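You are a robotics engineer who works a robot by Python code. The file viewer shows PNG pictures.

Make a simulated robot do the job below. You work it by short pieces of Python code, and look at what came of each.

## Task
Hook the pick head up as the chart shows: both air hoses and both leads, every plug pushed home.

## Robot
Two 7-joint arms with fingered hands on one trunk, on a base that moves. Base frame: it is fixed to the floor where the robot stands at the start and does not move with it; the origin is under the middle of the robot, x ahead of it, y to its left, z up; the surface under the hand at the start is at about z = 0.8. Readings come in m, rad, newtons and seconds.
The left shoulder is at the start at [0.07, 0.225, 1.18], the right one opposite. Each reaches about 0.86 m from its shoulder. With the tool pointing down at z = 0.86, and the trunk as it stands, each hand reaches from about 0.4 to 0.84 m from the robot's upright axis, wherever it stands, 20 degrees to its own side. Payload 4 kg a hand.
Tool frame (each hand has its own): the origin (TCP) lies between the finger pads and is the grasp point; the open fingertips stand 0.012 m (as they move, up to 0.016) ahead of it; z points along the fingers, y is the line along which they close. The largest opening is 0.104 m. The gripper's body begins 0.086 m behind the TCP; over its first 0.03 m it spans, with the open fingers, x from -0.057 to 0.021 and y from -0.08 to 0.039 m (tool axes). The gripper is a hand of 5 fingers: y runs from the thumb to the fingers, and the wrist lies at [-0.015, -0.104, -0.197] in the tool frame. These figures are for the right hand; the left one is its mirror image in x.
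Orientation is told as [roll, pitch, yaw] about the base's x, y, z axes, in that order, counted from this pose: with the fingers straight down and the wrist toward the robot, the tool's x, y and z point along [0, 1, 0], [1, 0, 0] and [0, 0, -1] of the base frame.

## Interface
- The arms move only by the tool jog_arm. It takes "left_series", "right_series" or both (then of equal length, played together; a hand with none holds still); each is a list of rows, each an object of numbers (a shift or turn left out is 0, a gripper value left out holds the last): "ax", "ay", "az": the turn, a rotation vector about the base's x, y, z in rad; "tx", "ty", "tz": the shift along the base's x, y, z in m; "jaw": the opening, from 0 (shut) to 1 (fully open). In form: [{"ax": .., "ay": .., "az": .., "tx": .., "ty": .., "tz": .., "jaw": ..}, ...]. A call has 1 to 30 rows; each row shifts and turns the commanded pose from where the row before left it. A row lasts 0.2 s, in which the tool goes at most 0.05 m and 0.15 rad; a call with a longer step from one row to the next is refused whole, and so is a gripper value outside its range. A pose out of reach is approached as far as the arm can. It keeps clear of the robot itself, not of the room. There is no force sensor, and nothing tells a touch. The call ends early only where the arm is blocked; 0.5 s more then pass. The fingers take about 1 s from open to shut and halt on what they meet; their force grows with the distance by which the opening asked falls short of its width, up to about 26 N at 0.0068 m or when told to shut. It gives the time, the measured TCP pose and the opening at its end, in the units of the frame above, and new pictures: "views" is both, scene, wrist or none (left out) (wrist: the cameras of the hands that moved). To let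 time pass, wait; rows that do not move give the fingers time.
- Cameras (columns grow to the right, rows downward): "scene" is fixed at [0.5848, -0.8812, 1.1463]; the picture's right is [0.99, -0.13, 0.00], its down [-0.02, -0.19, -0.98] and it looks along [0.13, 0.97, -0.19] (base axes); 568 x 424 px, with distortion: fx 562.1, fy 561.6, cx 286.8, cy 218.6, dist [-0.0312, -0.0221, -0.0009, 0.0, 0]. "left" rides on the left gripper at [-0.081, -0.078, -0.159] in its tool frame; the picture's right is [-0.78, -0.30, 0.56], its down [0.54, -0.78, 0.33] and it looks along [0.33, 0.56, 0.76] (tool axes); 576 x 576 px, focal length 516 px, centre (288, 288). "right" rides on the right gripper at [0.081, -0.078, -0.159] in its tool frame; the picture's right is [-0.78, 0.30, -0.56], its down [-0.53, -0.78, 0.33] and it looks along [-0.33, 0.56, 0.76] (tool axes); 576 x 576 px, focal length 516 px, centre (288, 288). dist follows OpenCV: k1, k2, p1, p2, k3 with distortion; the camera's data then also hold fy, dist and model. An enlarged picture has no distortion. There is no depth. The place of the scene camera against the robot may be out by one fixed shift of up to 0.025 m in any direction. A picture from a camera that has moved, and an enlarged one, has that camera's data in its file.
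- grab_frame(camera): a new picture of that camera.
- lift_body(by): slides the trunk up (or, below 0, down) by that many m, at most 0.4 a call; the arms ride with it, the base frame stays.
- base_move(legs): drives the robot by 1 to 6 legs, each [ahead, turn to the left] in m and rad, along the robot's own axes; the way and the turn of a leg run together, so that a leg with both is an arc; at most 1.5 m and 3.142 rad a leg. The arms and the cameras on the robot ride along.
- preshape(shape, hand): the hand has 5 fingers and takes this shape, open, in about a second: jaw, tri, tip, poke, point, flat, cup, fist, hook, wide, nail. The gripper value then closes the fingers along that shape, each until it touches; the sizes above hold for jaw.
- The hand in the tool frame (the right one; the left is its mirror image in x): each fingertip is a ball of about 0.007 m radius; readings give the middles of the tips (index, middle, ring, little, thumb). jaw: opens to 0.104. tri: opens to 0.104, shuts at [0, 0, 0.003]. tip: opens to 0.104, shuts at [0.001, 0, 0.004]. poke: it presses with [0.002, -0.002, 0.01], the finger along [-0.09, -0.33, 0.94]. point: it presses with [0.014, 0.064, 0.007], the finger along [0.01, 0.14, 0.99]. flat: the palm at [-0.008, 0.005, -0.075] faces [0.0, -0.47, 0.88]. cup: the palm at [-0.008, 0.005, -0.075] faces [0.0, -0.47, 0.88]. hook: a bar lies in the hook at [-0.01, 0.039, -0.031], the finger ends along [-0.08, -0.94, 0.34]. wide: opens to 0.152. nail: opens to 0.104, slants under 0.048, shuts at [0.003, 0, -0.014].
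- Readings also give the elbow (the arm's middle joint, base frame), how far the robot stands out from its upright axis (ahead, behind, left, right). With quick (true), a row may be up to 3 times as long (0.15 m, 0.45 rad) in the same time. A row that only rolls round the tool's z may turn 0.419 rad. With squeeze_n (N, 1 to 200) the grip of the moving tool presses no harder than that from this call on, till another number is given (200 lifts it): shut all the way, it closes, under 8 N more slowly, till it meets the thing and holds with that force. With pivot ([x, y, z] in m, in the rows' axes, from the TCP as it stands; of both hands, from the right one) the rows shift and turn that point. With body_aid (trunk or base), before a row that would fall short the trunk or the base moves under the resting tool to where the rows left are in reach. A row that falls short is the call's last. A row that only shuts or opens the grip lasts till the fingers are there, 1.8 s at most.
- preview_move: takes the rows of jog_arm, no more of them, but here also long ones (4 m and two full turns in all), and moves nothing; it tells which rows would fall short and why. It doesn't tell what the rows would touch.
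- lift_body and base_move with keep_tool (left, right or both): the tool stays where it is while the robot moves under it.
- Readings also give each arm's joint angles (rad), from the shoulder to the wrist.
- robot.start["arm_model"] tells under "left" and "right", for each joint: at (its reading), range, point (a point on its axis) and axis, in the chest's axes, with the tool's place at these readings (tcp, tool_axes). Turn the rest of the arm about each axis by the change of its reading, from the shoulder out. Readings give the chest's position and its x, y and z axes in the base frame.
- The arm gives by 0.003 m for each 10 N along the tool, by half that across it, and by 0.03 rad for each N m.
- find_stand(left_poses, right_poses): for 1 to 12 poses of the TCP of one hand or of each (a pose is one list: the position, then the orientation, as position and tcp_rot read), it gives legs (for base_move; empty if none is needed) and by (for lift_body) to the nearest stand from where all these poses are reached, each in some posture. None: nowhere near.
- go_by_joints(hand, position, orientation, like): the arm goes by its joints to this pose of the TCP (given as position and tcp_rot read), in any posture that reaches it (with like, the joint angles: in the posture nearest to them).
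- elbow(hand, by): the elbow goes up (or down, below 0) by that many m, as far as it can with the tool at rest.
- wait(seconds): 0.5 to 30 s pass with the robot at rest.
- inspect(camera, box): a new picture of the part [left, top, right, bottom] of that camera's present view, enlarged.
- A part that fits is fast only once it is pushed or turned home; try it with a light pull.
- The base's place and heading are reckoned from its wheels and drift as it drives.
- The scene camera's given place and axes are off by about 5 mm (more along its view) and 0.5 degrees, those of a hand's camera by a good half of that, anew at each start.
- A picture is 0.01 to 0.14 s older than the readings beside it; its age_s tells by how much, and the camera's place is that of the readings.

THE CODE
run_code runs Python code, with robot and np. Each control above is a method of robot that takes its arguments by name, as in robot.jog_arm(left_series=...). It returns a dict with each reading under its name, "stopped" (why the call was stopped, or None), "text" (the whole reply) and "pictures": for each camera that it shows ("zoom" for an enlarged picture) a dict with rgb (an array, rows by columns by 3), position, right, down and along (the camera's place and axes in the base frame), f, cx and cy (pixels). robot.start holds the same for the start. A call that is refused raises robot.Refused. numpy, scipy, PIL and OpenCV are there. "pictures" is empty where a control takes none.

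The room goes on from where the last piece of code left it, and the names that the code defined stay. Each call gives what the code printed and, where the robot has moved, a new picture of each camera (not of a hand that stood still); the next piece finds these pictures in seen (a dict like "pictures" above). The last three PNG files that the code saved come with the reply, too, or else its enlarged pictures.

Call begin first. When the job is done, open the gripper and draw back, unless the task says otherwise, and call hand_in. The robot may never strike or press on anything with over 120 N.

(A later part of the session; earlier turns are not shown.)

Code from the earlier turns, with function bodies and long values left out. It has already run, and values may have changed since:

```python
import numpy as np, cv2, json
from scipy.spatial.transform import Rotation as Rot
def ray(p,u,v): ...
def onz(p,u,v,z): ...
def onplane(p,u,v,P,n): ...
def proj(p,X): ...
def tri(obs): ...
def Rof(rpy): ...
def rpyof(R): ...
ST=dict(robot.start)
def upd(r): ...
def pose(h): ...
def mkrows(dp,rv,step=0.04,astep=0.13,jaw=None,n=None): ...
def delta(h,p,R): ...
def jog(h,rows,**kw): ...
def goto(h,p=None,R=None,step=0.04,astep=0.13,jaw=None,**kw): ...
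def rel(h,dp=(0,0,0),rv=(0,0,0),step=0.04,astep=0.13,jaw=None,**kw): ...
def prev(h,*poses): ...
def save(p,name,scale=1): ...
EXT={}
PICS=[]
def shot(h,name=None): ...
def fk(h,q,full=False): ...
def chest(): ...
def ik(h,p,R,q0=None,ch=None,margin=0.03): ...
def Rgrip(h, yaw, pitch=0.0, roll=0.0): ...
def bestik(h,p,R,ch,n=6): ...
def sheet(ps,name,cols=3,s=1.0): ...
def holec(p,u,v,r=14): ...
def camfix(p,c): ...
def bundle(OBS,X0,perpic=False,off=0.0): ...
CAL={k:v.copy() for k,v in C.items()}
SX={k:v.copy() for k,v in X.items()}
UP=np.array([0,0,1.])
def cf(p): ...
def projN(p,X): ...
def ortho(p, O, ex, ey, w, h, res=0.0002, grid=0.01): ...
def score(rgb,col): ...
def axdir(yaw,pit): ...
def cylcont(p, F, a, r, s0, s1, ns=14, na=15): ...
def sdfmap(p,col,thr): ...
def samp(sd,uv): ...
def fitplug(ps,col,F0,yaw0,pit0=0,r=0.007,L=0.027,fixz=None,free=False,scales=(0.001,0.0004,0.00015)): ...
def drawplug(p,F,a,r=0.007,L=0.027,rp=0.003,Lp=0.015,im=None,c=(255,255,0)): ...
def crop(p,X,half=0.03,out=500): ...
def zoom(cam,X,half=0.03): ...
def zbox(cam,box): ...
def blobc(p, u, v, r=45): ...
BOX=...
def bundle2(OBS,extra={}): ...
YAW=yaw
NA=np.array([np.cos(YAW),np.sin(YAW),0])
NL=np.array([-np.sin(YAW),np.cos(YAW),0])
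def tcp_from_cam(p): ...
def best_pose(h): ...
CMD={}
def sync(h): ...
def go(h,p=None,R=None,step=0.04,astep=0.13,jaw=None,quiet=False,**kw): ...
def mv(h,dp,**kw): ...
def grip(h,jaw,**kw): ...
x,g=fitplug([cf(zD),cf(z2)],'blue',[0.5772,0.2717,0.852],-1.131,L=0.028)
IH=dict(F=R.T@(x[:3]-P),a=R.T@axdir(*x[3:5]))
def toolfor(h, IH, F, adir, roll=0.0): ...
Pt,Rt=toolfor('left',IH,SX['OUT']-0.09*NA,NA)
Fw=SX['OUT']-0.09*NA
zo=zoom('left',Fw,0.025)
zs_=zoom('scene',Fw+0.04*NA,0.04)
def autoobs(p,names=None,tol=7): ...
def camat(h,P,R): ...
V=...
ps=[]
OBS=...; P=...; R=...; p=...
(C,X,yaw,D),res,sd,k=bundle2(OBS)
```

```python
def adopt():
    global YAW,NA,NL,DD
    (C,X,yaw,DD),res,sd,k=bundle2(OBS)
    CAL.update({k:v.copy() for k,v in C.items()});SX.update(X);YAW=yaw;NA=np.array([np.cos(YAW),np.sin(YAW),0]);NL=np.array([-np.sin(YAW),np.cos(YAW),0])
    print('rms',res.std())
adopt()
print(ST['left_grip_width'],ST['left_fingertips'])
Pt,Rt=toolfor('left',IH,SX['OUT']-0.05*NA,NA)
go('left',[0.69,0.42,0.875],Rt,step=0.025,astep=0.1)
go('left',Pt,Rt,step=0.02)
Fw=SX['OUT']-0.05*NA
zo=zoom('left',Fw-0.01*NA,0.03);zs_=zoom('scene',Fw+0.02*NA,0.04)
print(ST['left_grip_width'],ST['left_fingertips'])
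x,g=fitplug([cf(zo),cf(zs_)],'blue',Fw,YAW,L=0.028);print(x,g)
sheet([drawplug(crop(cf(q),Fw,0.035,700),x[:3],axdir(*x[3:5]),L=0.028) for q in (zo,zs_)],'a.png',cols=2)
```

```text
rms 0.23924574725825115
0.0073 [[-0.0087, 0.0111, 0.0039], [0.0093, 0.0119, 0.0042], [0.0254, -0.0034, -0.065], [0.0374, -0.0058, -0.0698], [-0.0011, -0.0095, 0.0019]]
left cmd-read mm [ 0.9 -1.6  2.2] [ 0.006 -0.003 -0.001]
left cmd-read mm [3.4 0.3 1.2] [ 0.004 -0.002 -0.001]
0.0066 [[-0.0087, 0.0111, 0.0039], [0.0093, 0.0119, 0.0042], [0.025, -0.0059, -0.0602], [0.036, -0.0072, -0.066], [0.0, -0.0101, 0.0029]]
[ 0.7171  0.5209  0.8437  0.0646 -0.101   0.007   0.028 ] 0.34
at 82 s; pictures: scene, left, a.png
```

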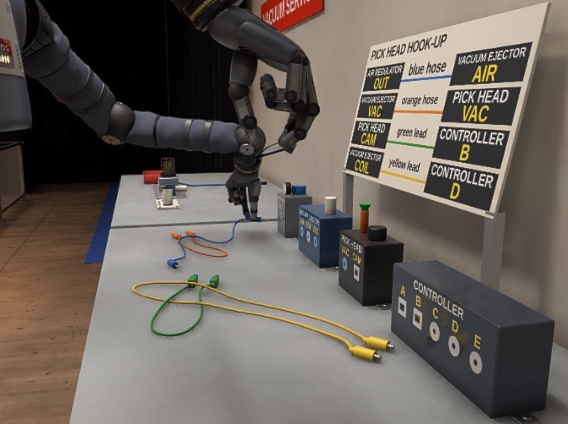

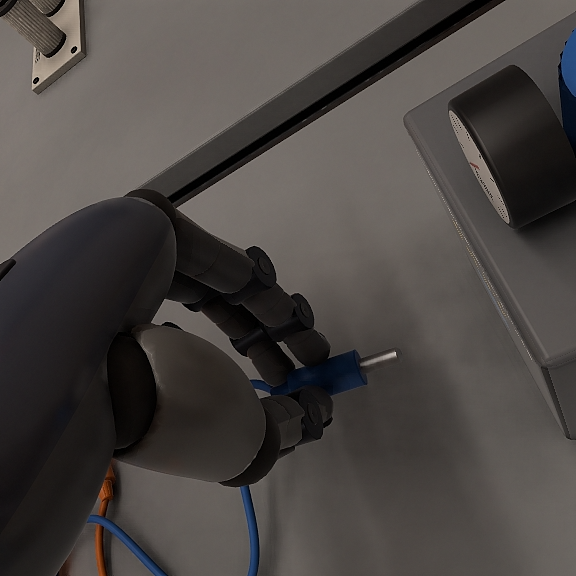

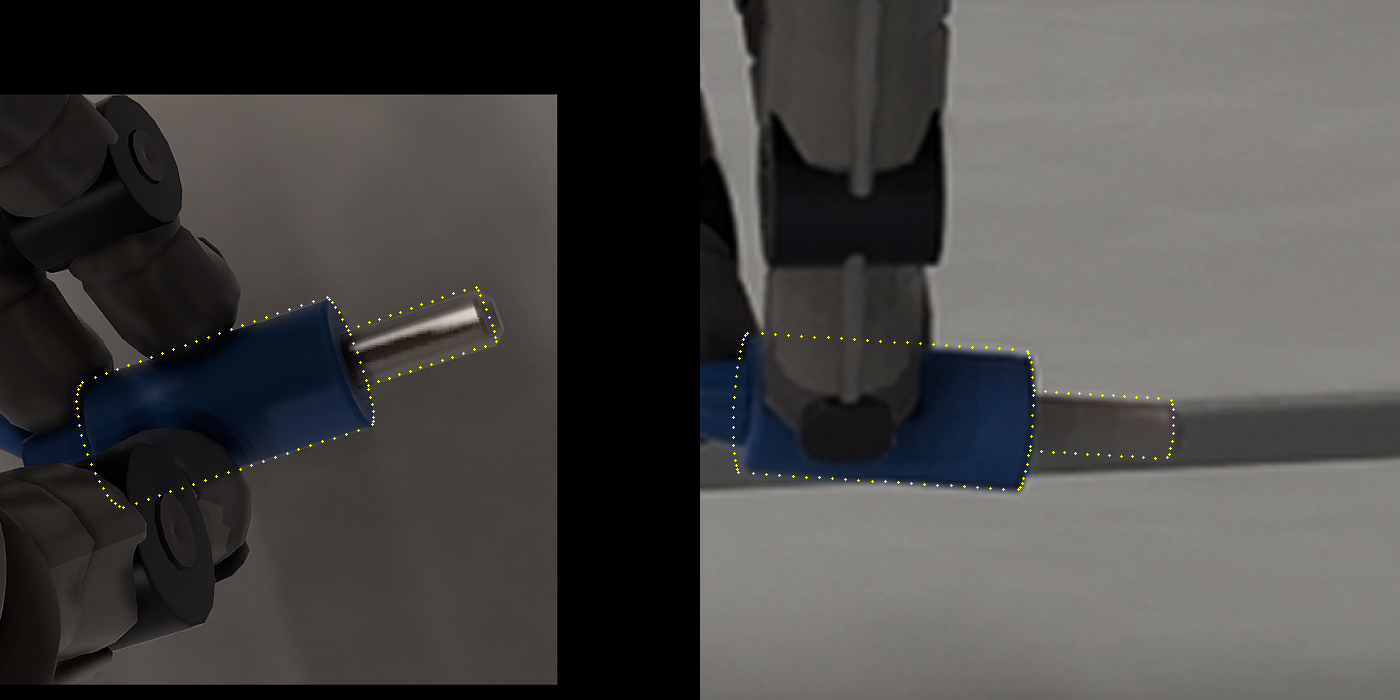

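```python
P,R=best_pose('left');IH=dict(F=R.T@(x[:3]-P),a=R.T@axdir(*x[3:5]));print(IH)
Fw=np.array([0.705,0.515,0.8085])
Pt,Rt=toolfor('left',IH,Fw,NA);print(Pt,rpyof(Rt))
go('left',Pt+[0,0,0.01],Rt,step=0.008)
go('left',Pt,Rt,step=0.004)
z0=zoom('scene',Fw,0.04)
sheet([z0],'a.png',cols=1);print(best_pose('left')[0],ST['left_grip_width'])
```

```text
{'F': array([-0.0205, -0.0008,  0.012 ]), 'a': array([-0.9733, -0.1243,  0.1929])}
[0.6831 0.5103 0.8163] [-0.1957  0.      1.8191]
left cmd-read mm [ 2.1 -1.2  0.2] [ 0.004  0.001 -0.002]
left cmd-read mm [ 2.7 -1.1  2.1] [ 0.002  0.001 -0.002]
[0.6799 0.5127 0.8146] 0.0001
at 85 s; pictures: scene, left, a.png
```

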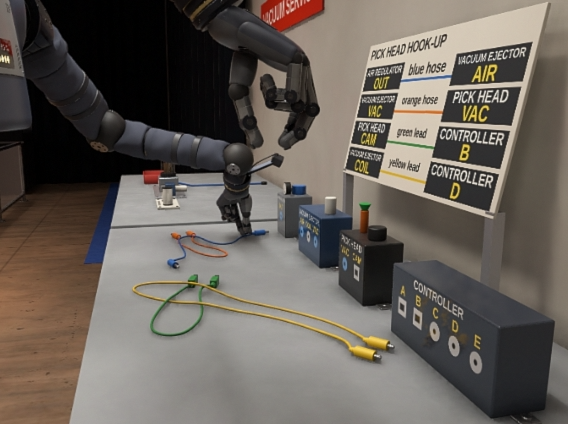

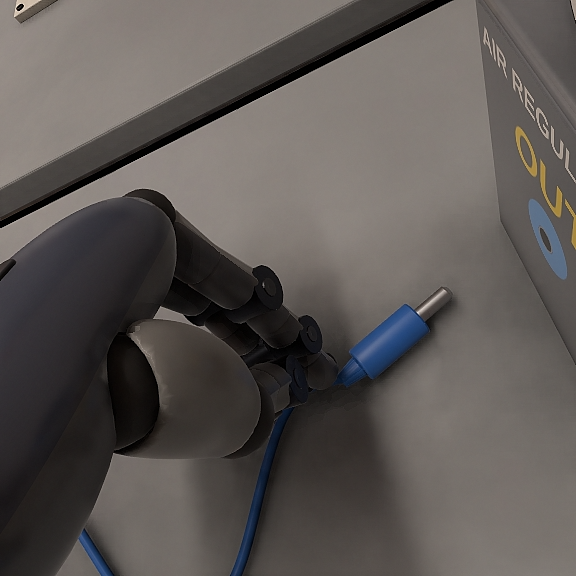

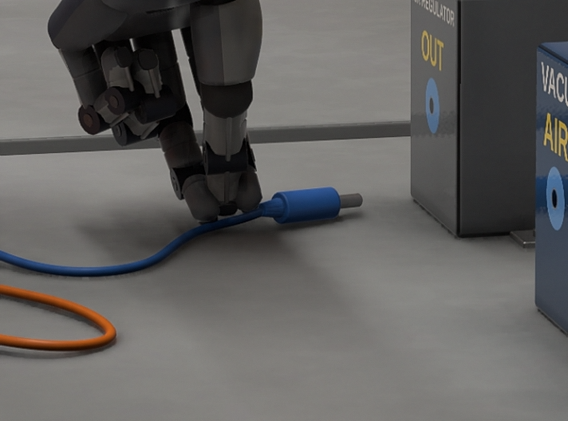

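```python
grip('left',0.2)
go('left',[0.67,0.51,0.88],Rgrip('left',0.3,0.45),step=0.02,astep=0.1)
upd(robot.preshape(shape='tip',hand='left'))
grip('left',0.3)
p=shot('left');o=autoobs(p);OBS+=o;print(o)
zs_=zoom('scene',[0.72,0.52,0.81],0.04)
F0=onz(cf(zs_),340,202,0.808);print(F0)
x,g=fitplug([cf(p),cf(zs_)],'blue',[0.727,0.52,0.808],0.4,L=0.028,scales=(0.004,0.001,0.0004));print(x,g)
sheet([drawplug(crop(cf(q),x[:3],0.035,600),x[:3],axdir(*x[3:5]),L=0.028) for q in (p,zs_)],'a.png',cols=2)
```

```text
width 0.0224 [[-0.0083, 0.0182, 0.0042], [0.0084, 0.0182, 0.0041], [0.0003, -0.0189, 0.0028]]
left cmd-read mm [ 2.1 -1.3  0.1] [-0.001 -0.006 -0.001]
width 0.0293 [[-0.0002, 0.023, 0.0042], [0.009, -0.004, -0.0469], [-0.0005, -0.0233, 0.0026]]
[(35, 'OUT', array([556.8446, 360.381 ]))]
[0.7458 0.542  0.808 ]
[ 0.7281  0.5167  0.812   0.3932 -0.1407  0.007   0.028 ] 0.5
at 90 s; pictures: scene, left, a.png
```

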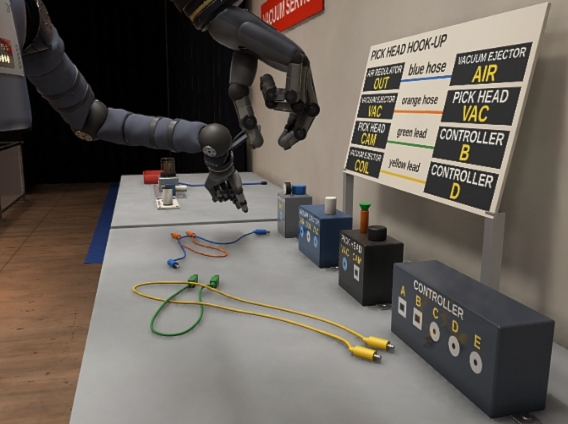

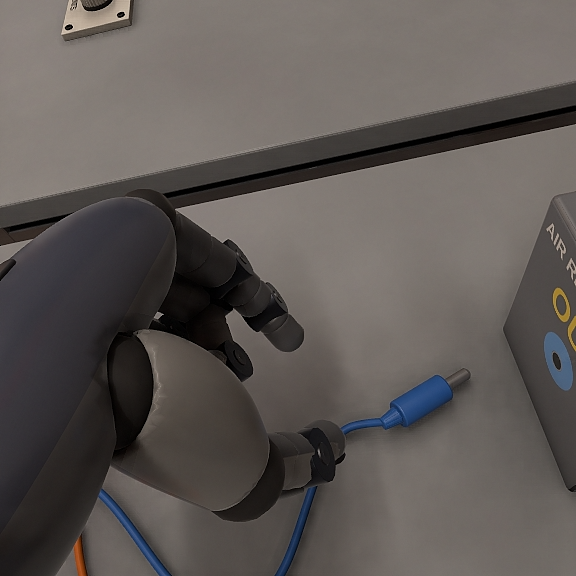

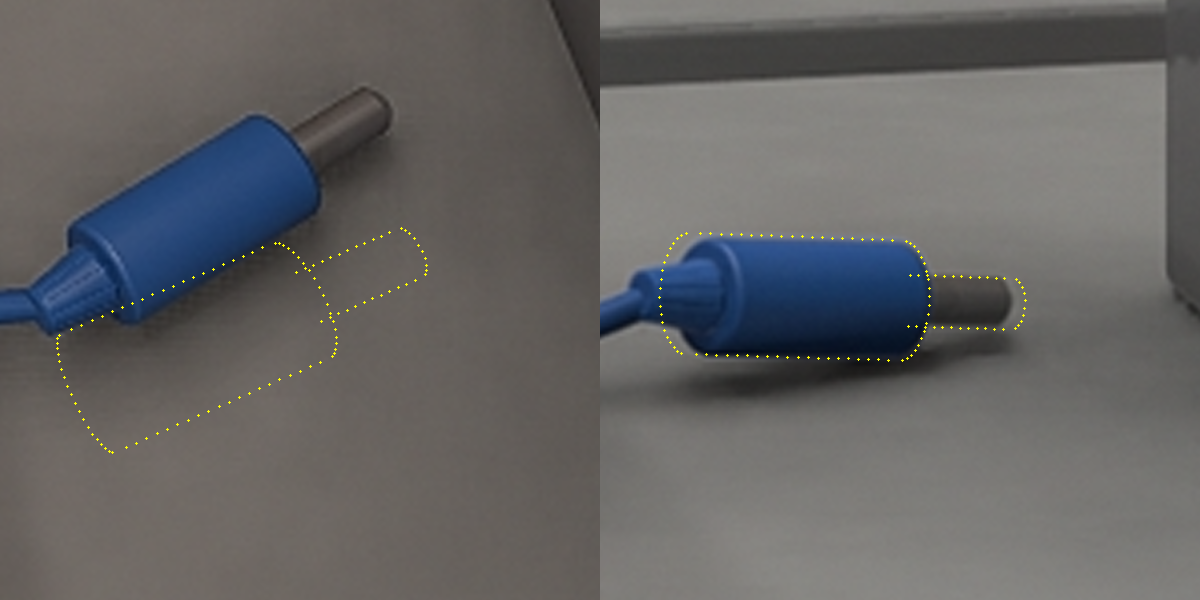

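```python
def initplug(views,L=0.028,Lp=0.016):
    # views: (picture, tip pixel, cord-end-of-body pixel)
    T,e1=tri([(q,*t) for q,t,r in views]);B,e2=tri([(q,*r) for q,t,r in views])
    a=(T-B)/np.linalg.norm(T-B);print('init',T,B,e1,e2,np.linalg.norm(T-B))
    return B+a*L,np.arctan2(a[1],a[0]),np.arcsin(a[2])
c1,c2=[crop(cf(q),x[:3],0.035,600) for q in (p,zs_)]
F0,y0,p0=initplug([(c1,(382,105),(100,275)),(c2,(408,300),(115,296))])
x,g=fitplug([cf(p),cf(zs_)],'blue',F0,y0,p0,L=0.028);print(x,g)
sheet([drawplug(crop(cf(q),x[:3],0.035,600),x[:3],axdir(*x[3:5]),L=0.028) for q in (p,zs_)],'a.png',cols=2)
```

```text
init [0.7432 0.5429 0.8056] [0.7062 0.5209 0.8121] [0.0004 0.0004] [0.0006 0.0006] 0.04346401921201668
[ 0.7291  0.535   0.8079  0.5439 -0.1641  0.007   0.028 ] 0.75
at 90 s; pictures: a.png
```

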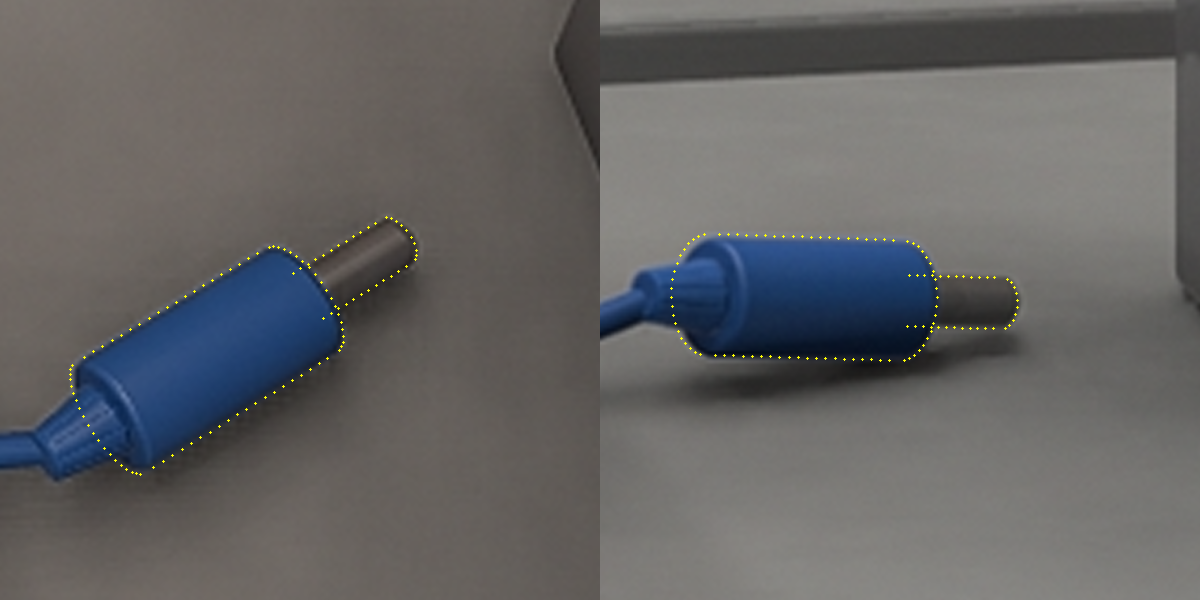

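```python
def servo(h,P,R,step=0.01,astep=0.1,n=2,tol=0.0009):
    # move so that the measured pose, not the commanded one, is P,R
    for i in range(n):
        Pm,Rm=best_pose(h);e=np.array(P)-Pm;dR=R@Rm.T
        if i and np.linalg.norm(e)<tol and Rot.from_matrix(dR).magnitude()<0.008: break
        go(h,CMD[h][0]+e,dR@CMD[h][1],step=step,astep=astep,quiet=True)
    Pm,Rm=best_pose(h);print(h,'at',Pm,'err mm',((np.array(P)-Pm)*1000).round(1),Rot.from_matrix(R@Rm.T).as_rotvec().round(3))
    return Pm,Rm
a=axdir(*x[3:5]);Cn=x[:3]-0.0145*a;print(Cn)
Rg=Rgrip('left',x[3],0.33);Pg=np.r_[Cn[:2],0.8092]-Rg@np.array([0,0,0.0035])
print(Pg,prev('left',(Pg,Rg))['text'])
servo('left',Pg+[0,0,0.02],Rg,step=0.02)
p=shot('left')
servo('left',Pg,Rg,step=0.006,n=1)
z0=zoom('scene',Cn,0.04);zo=zoom('left',Cn,0.035)
sheet([zo,z0],'a.png',cols=2)
```

```text
[0.7169 0.5276 0.8103]
[0.7159 0.5271 0.8125] every row is in reach
left fingertips at the last pose, as now bent (base frame): [[0.705, 0.548, 0.809], [0.698, 0.512, 0.854], [0.684, 0.5, 0.856], [0.674, 0.492, 0.859], [0.729, 0.507, 0.81]]
left at [0.7169 0.5274 0.8316] err mm [-1.  -0.3  0.9] [ 0.002  0.002 -0.004]
left at [0.7155 0.5274 0.8124] err mm [ 0.4 -0.3  0.1] [ 0.001  0.001 -0.003]
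at 93 s; pictures: scene, left, a.png
```

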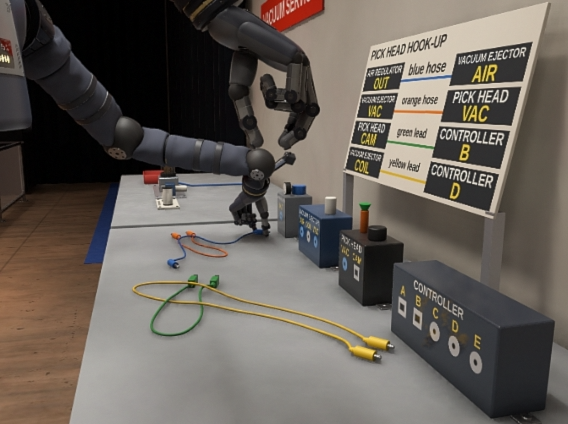

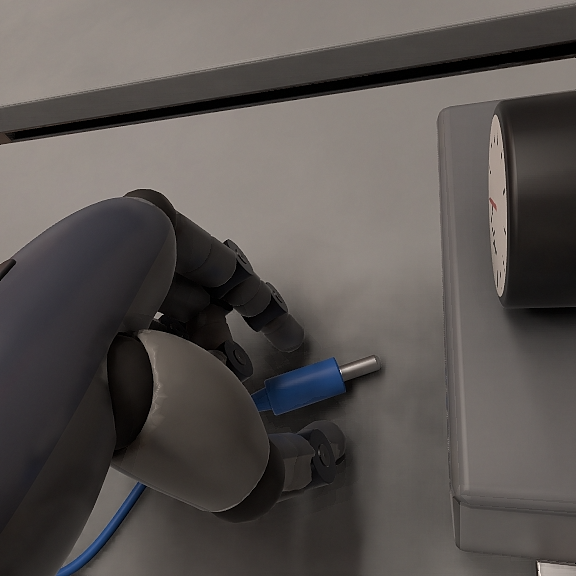

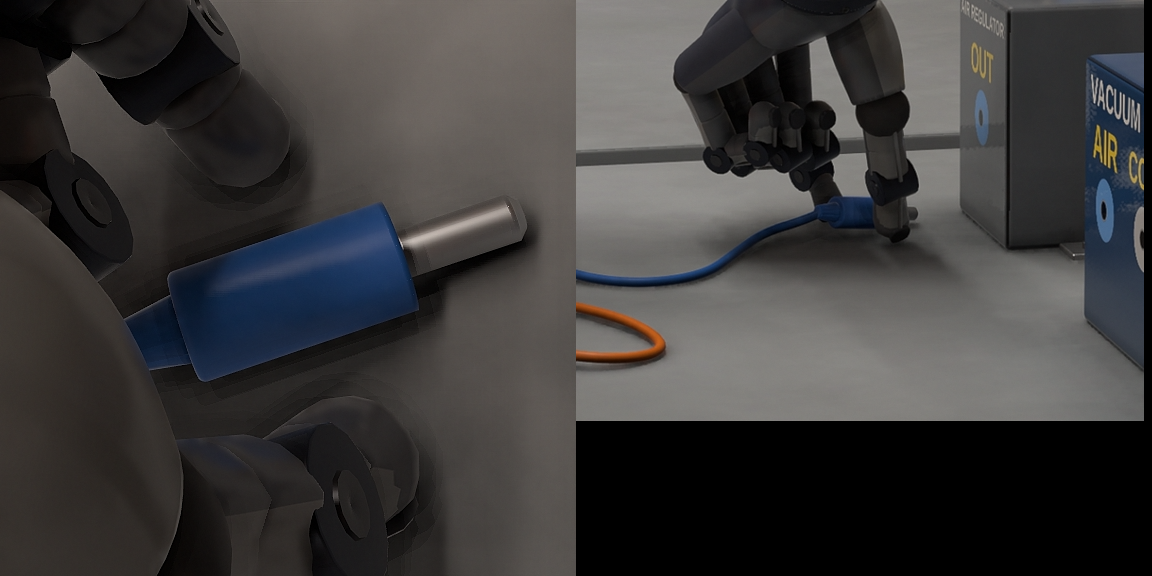

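```python
PD=dict(blue=(0.0067,0.027,0.0028,0.016),orange=(0.0067,0.027,0.0028,0.016))
def meas(h,col,IH,others=('scene',),name='a.png',show=True):
    r,L,rp,Lp=PD[col]
    P,R=best_pose(h);F=P+R@IH['F'];a=R@IH['a']
    zs=[zoom(h,F-0.005*a,0.028)]+[zoom(c,F,0.03) for c in others]
    qs=[cf(z) for z in zs]
    # own camera placed by the averaged tool pose
    t,E=EXT[h];M=R@E;qs[0]=cf(dict(zs[0],position=P+R@t,right=M[:,0],down=M[:,1],along=M[:,2]))
    x,g=fitplug(qs,col,F,np.arctan2(a[1],a[0]),np.arcsin(a[2]),r=r,L=L,scales=(0.002,0.0007,0.00025))
    a=axdir(*x[3:5]);I=dict(F=R.T@(x[:3]-P),a=R.T@a)
    print('plug',x[:5],'good',round(g,2),'in hand',I,'w',ST[h+'_grip_width'])
    if show: sheet([drawplug(crop(q,x[:3],0.028,520),x[:3],a,r,L,rp,Lp) for q in qs],name,cols=len(qs))
    return I,x,qs
mv('left',[0,0,-0.001])
grip('left',0.0,squeeze_n=15)
P,R=best_pose('left');IH=dict(F=R.T@(x[:3]-P),a=R.T@a);print(IH)
mv('left',[0,0,0.015],step=0.005)
IH,x,qs=meas('left','blue',IH,name='a.png')
Pt,Rt=toolfor('left',IH,SX['OUT']-0.04*NA,NA);print(Pt,rpyof(Rt))
print(np.array(ST['left_fingertips'])[[0,4]])
```

```text
left cmd-read mm [ 2.1  0.  -0.2] [ 0.005  0.002 -0.005]
width 0.019 [[-0.0009, 0.0143, 0.0039], [0.009, -0.004, -0.0469], [-0.0007, -0.0179, 0.0031]]
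{'F': array([-0.0134,  0.0005,  0.0098]), 'a': array([-0.8793,  0.0032,  0.4762])}
left cmd-read mm [ 1.9 -1.9 -0.6] [0.002 0.001 0.001]
plug [ 0.7308  0.5328  0.823   0.5115 -0.1436] good 0.48 in hand {'F': array([-0.0131, -0.004 ,  0.0092]), 'a': array([-0.8886, -0.0289,  0.4578])} w 0.0111
[0.7136 0.5219 0.8533] [-0.4758  0.      1.7234]
[[-0.001   0.009   0.0038]
 [ 0.0001 -0.0147  0.0034]]
at 96 s; pictures: scene, left, a.png
```

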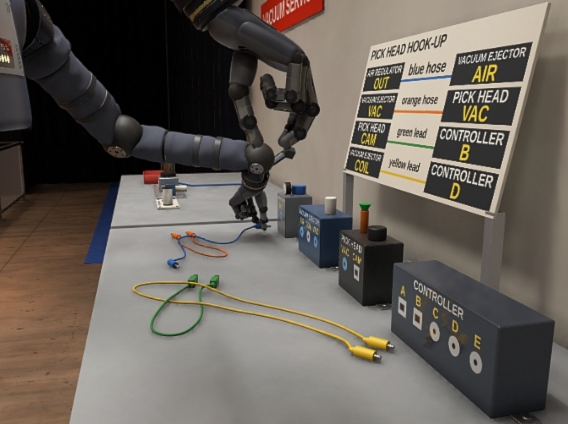

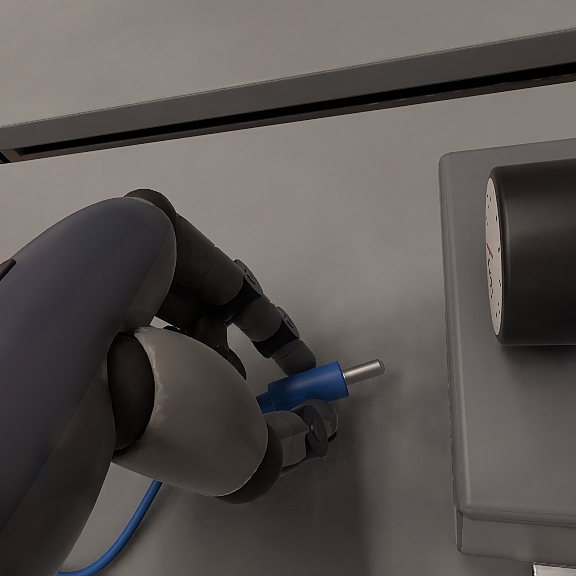

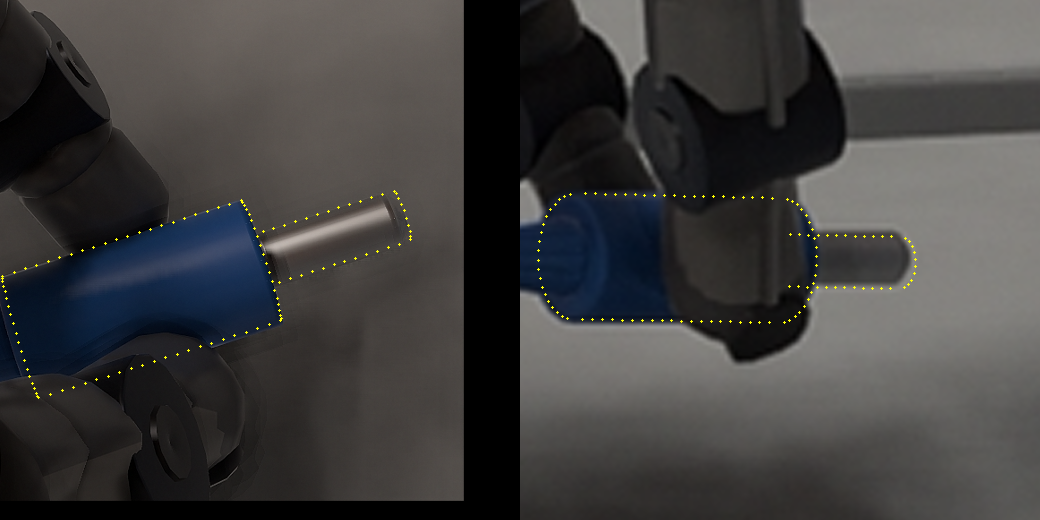

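```python
PD['blue']=PD['orange']=(0.0067,0.027,0.0028,0.0153)
def sockerr(n,x,Lp=0.0153):
    a=axdir(*x[3:5]);T=x[:3]+a*Lp-SX[n]
    print('tip from',n,'along,left,up mm',(np.array([T@NA,T@NL,T[2]])*1000).round(2),'yaw,pitch',round(x[3]-YAW,3),round(x[4],3));return T
Pt,Rt=toolfor('left',IH,SX['OUT']-0.035*NA,NA)
mv('left',-0.015*NA+[0,0,0.01],step=0.01)
servo('left',Pt,Rt,step=0.01,astep=0.08)
IH,x,qs=meas('left','blue',IH);sockerr('OUT',x)
p=shot('left');o=autoobs(p);print([(n,(uv-proj(cf(p),SX[n])).round(1)) for i,n,uv in o])
```

```text
left cmd-read mm [ 0.8 -1.9  1. ] [0.002 0.001 0.001]
left at [0.717  0.5215 0.8518] err mm [1.5 1.  1.5] [-0.006 -0.002  0.   ]
plug [0.7336 0.5204 0.8518 0.1666 0.0375] good 0.63 in hand {'F': array([-0.0144, -0.0036,  0.0074]), 'a': array([-0.9059,  0.0144,  0.4232])} w 0.0119
tip from OUT along,left,up mm [-21.05   0.22   1.23] yaw,pitch 0.043 0.038
[('OUT', array([-1.2,  2.2]))]
at 99 s; pictures: scene, left, a.png
```

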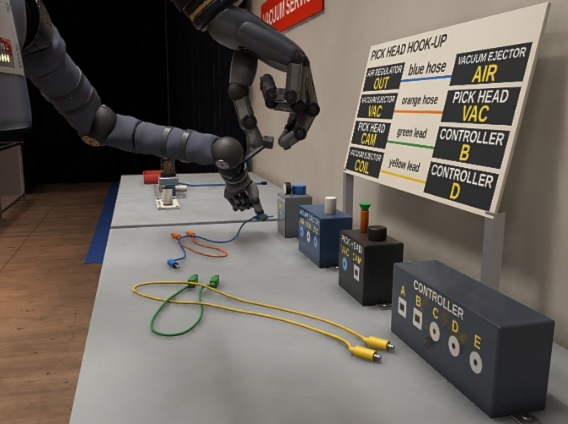

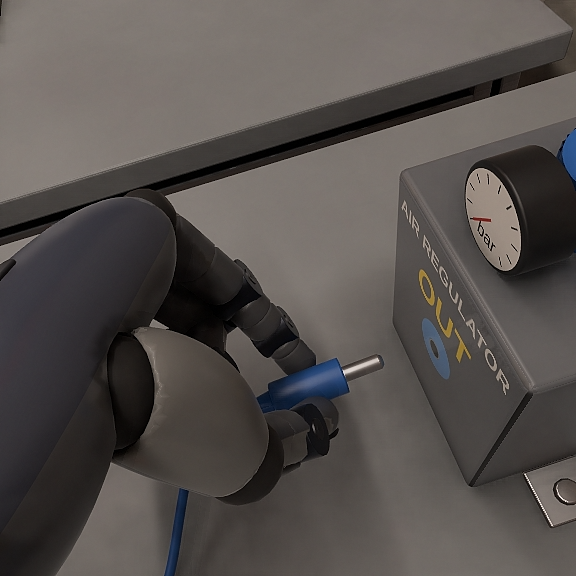

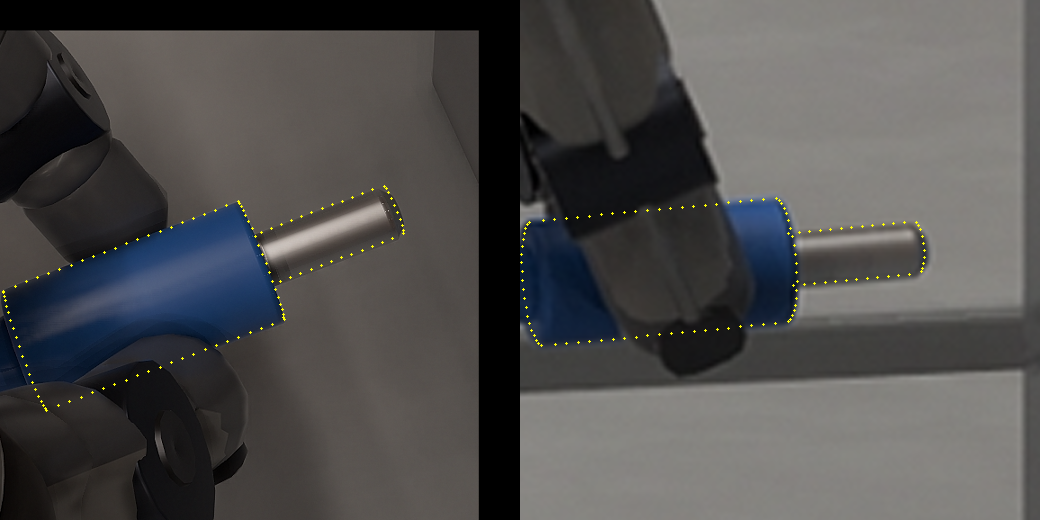

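```python
def regshift(q,n,uv):
    o,d=ray(q,*uv);v=SX[n]-o
    return v-(v@d)*d
def scene_shift(n):
    i,_,uv=[o for o in OBS if o[1]==n and PICS[o[0]]['cam']=='scene'][0]
    return regshift(cf(PICS[i]),n,uv)
SH={}
def meas2(h,col,IH,n,name='a.png',half=0.03,fit=None):
    r,L,rp,Lp=PD[col]
    P,R=best_pose(h);F=P+R@IH['F'];a=R@IH['a']
    mid=(F-0.01*a+SX[n])/2
    zo=zoom(h,mid,max(0.032,np.linalg.norm(mid-SX[n])+0.014));zs=zoom('scene',mid,0.03)
    t,E=EXT[h];M=R@E;zo=dict(zo,position=P+R@t,right=M[:,0],down=M[:,1],along=M[:,2])
    qo=cf(zo);o=autoobs(zo,[n]);sh=np.zeros(3)
    if o: sh=regshift(qo,n,o[0][2])
    else:
        p=shot(h);PICS.pop();p=dict(p,position=P+R@t,right=M[:,0],down=M[:,1],along=M[:,2]);o=autoobs(p)
        if o:
            k=min(o,key=lambda k:np.linalg.norm(SX[k[1]]-SX[n]));sh=regshift(cf(p),k[1],k[2]);print('reg on',k[1])
        else: print('no socket seen')
    qo['position']=qo['position']+sh;P=P+sh
    qs=cf(zs);qs['position']=qs['position']+scene_shift(n)
    x,g=fitplug([qo,qs],col,F+sh,np.arctan2(a[1],a[0]),np.arcsin(a[2]),r=r,L=L,scales=(0.002,0.0007,0.00025))
    a=axdir(*x[3:5]);I=dict(F=R.T@(x[:3]-P),a=R.T@a)
    print('shift',(sh*1000).round(1),'good',round(g,2),'in hand',I,'w',ST[h+'_grip_width']);sockerr(n,x,Lp)
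    ims=[]
    for q in (qo,qs):
        c=crop(q,mid,half,640);im=drawplug(c,x[:3],a,r,L,rp,Lp)
        for u,v in projN(c,SX[n]-np.linspace(0,0.02,11)[:,None]*NA): cv2.circle(im,(int(round(u)),int(round(v))),1,(255,0,0),-1)
        ims.append(im)
    sheet(ims,name,cols=2)
    return I,x,(qo,qs)
def aim(h,x,n,gap,Lp=0.0153,rot=True,step=0.005,off=(0,0)):
    # put the pin's tip 'gap' before the socket, on its axis
    a=axdir(*x[3:5]);T=x[:3]+a*Lp;Pm,Rm=best_pose(h)
    ax=np.cross(a,NA);dR=Rot.from_rotvec(ax if rot else np.zeros(3)).as_matrix()
    Tn=SX[n]-gap*NA+off[0]*NL+off[1]*UP
    Pn=Tn+dR@(Pm-T)
    return go(h,CMD[h][0]+Pn-Pm,dR@CMD[h][1],step=step,astep=0.04,quiet=True)
IH,x,qs=meas2('left','blue',IH,'OUT',name='a.png',half=0.04)
aim('left',x,'OUT',0.006)
IH,x,qs=meas2('left','blue',IH,'OUT',name='b.png')
```

```text
shift [0.1 1.2 0.6] good 0.63 in hand {'F': array([-0.0141, -0.0032,  0.0082]), 'a': array([-0.9052,  0.0072,  0.4249])} w 0.0119
tip from OUT along,left,up mm [-20.78   1.67   0.9 ] yaw,pitch 0.036 0.036
no socket seen
shift [0. 0. 0.] good 0.45 in hand {'F': array([-0.014 , -0.0032,  0.0083]), 'a': array([-0.9013,  0.0104,  0.4331])} w 0.0119
tip from OUT along,left,up mm [-5.36 -0.75  0.82] yaw,pitch -0.003 -0.003
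at 100 s; pictures: scene, left, a.png, b.png
```

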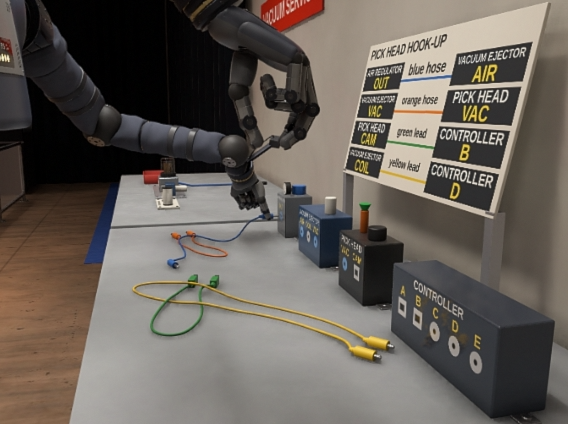

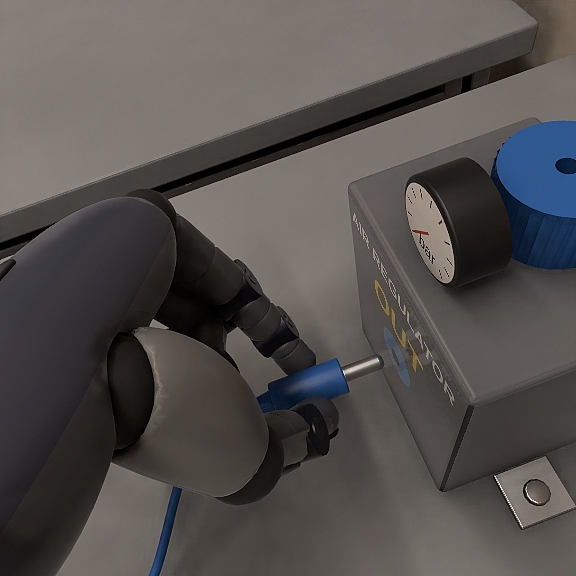

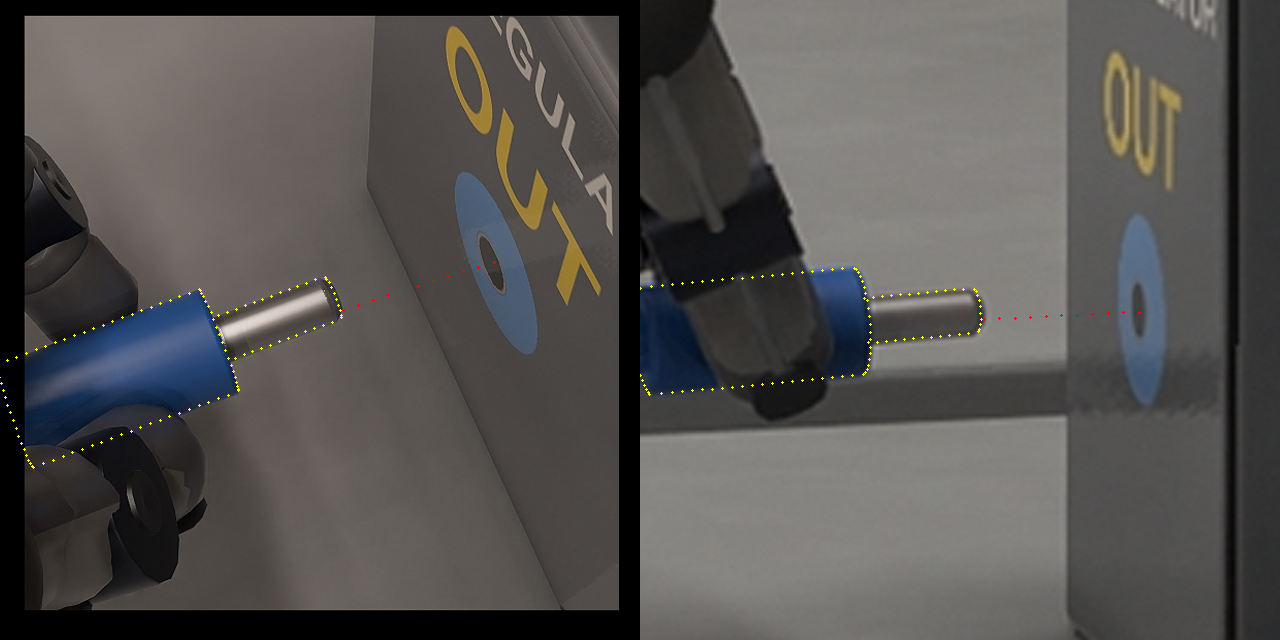

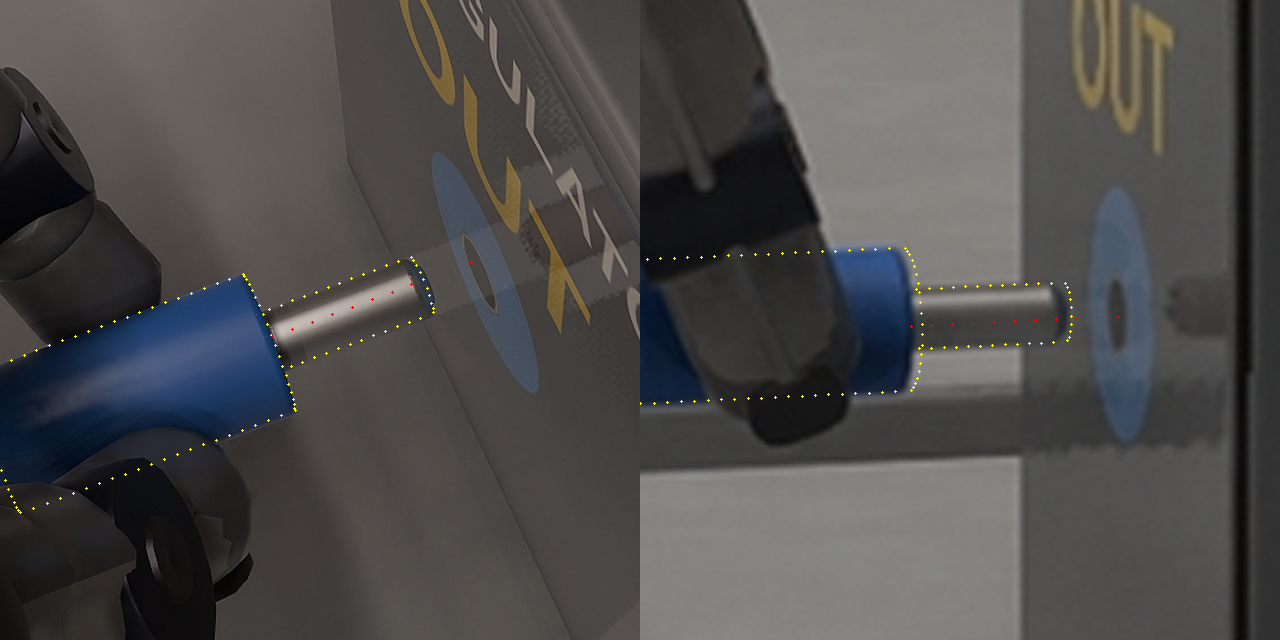

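```python
def look(h,n,name='a.png',half=0.03):
    c=SX[n]-0.012*NA
    zo=zoom(h,c,half);zs=zoom('scene',c,half)
    sheet([crop(cf(zo),c,half,600),crop(cf(zs),c,half,600)],name,cols=2)
    P,R=best_pose(h);e=CMD[h][0]-P
    print('tcp from socket',(np.array([(P-SX[n])@NA,(P-SX[n])@NL,(P-SX[n])[2]])*1000).round(1),'cmd-meas',(np.array([e@NA,e@NL,e[2]])*1000).round(1),'w',ST[h+'_grip_width'])
look('left','OUT')
mv('left',-0.00055*NL-0.0008*UP+0.002*NA,step=0.002,quiet=True)
look('left','OUT','a.png')
mv('left',0.009*NA,step=0.0015,quiet=True)
look('left','OUT','b.png')
```

```text
tcp from socket [-36.8   2.7   2.3] cmd-meas [ 1.1 -2.3  0.8] w 0.0119
tcp from socket [-34.6   2.3   2.2] cmd-meas [ 0.9 -2.4  0. ] w 0.0119
tcp from socket [-27.3   1.5   1.5] cmd-meas [ 2.5 -1.5  0.8] w 0.0112
at 102 s; pictures: scene, left, a.png, b.png
```

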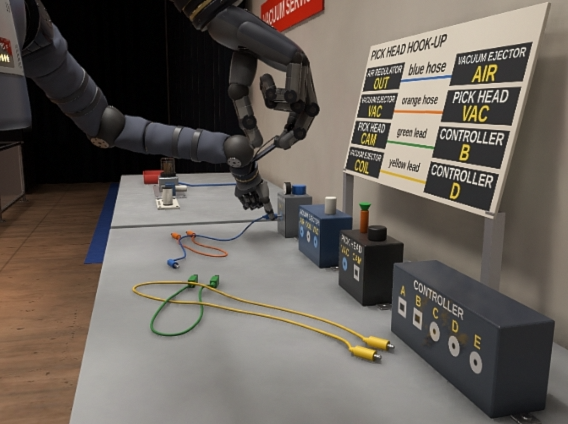

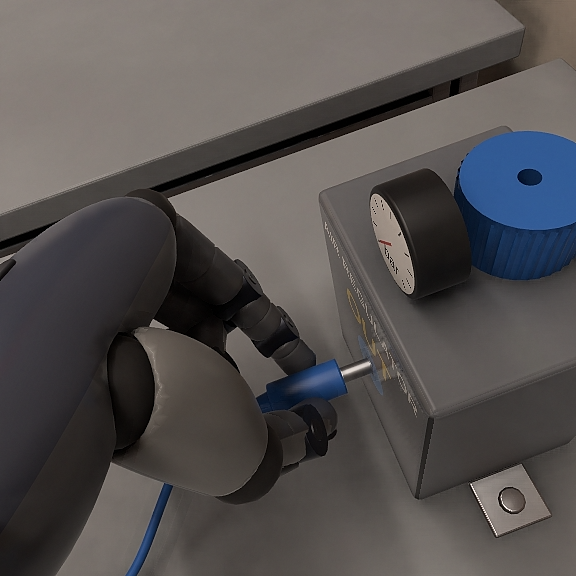

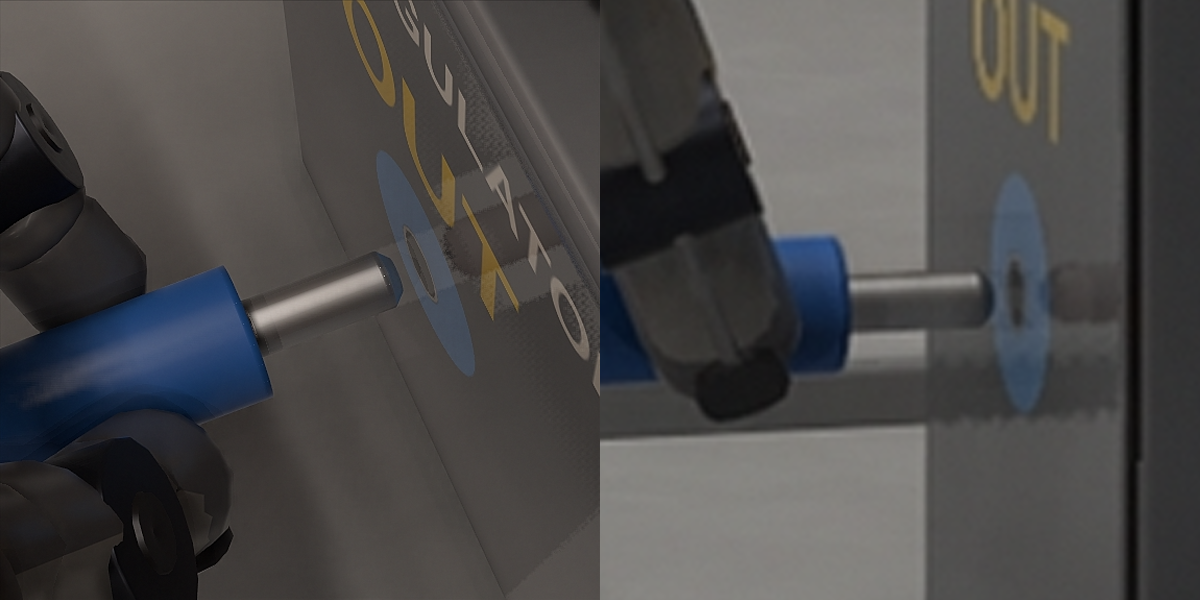

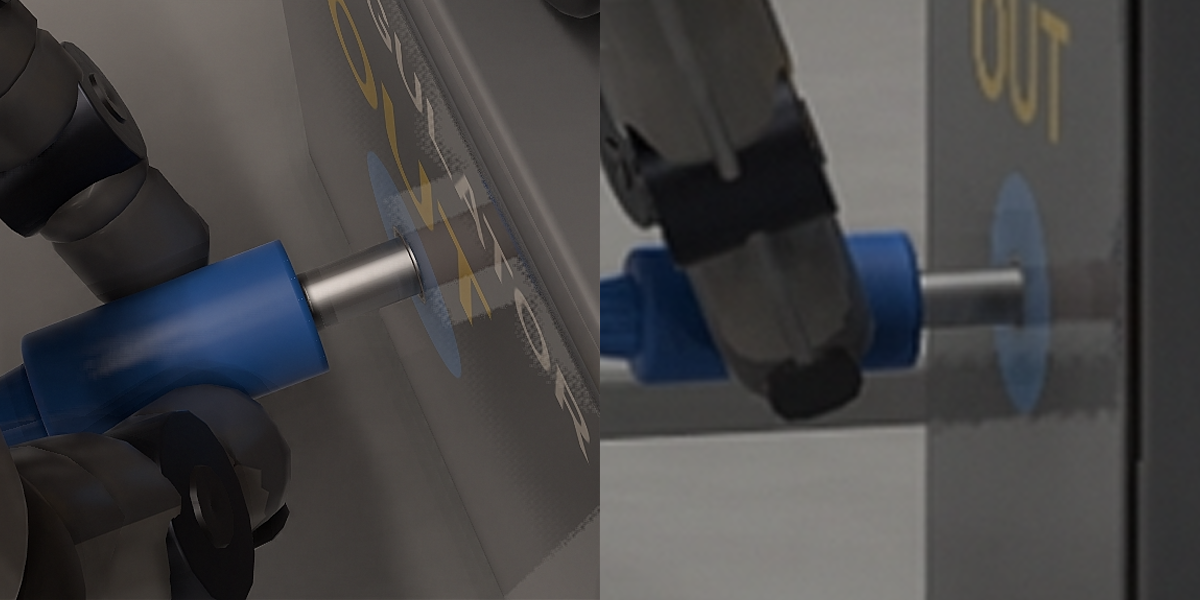

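```python
grip('left',0.0,squeeze_n=200)
mv('left',0.006*NA+0.0002*UP,step=0.0015,quiet=True)
look('left','OUT','a.png')
mv('left',0.006*NA,step=0.0015,quiet=True)
look('left','OUT','b.png')
```

```text
width 0.0093 [[-0.0008, 0.0085, 0.0033], [0.0075, -0.0021, -0.0589], [0.0006, -0.013, 0.0022]]
tcp from socket [-20.5   2.1   2.1] cmd-meas [ 1.8 -2.2  0.4] w 0.0081
!! off [ 0.0079 -0.0005  0.0005] [-0.0036 -0.0042 -0.0035] time_s: 105.0
left_position: [0.749, 0.5242, 0.8531]
left_tcp_rot: [-0.44, -0.008, 1.686]
left_grip_width: 0.008
left_shape: tip
left_fingertips: [[-0.0008, 0.0085, 0.0033], [0.0075, -0.0021, -0.0589]
tcp from socket [-19.9   2.6   1.5] cmd-meas [0. 0. 0.] w 0.008
at 105 s; pictures: scene, left, a.png, b.png
```

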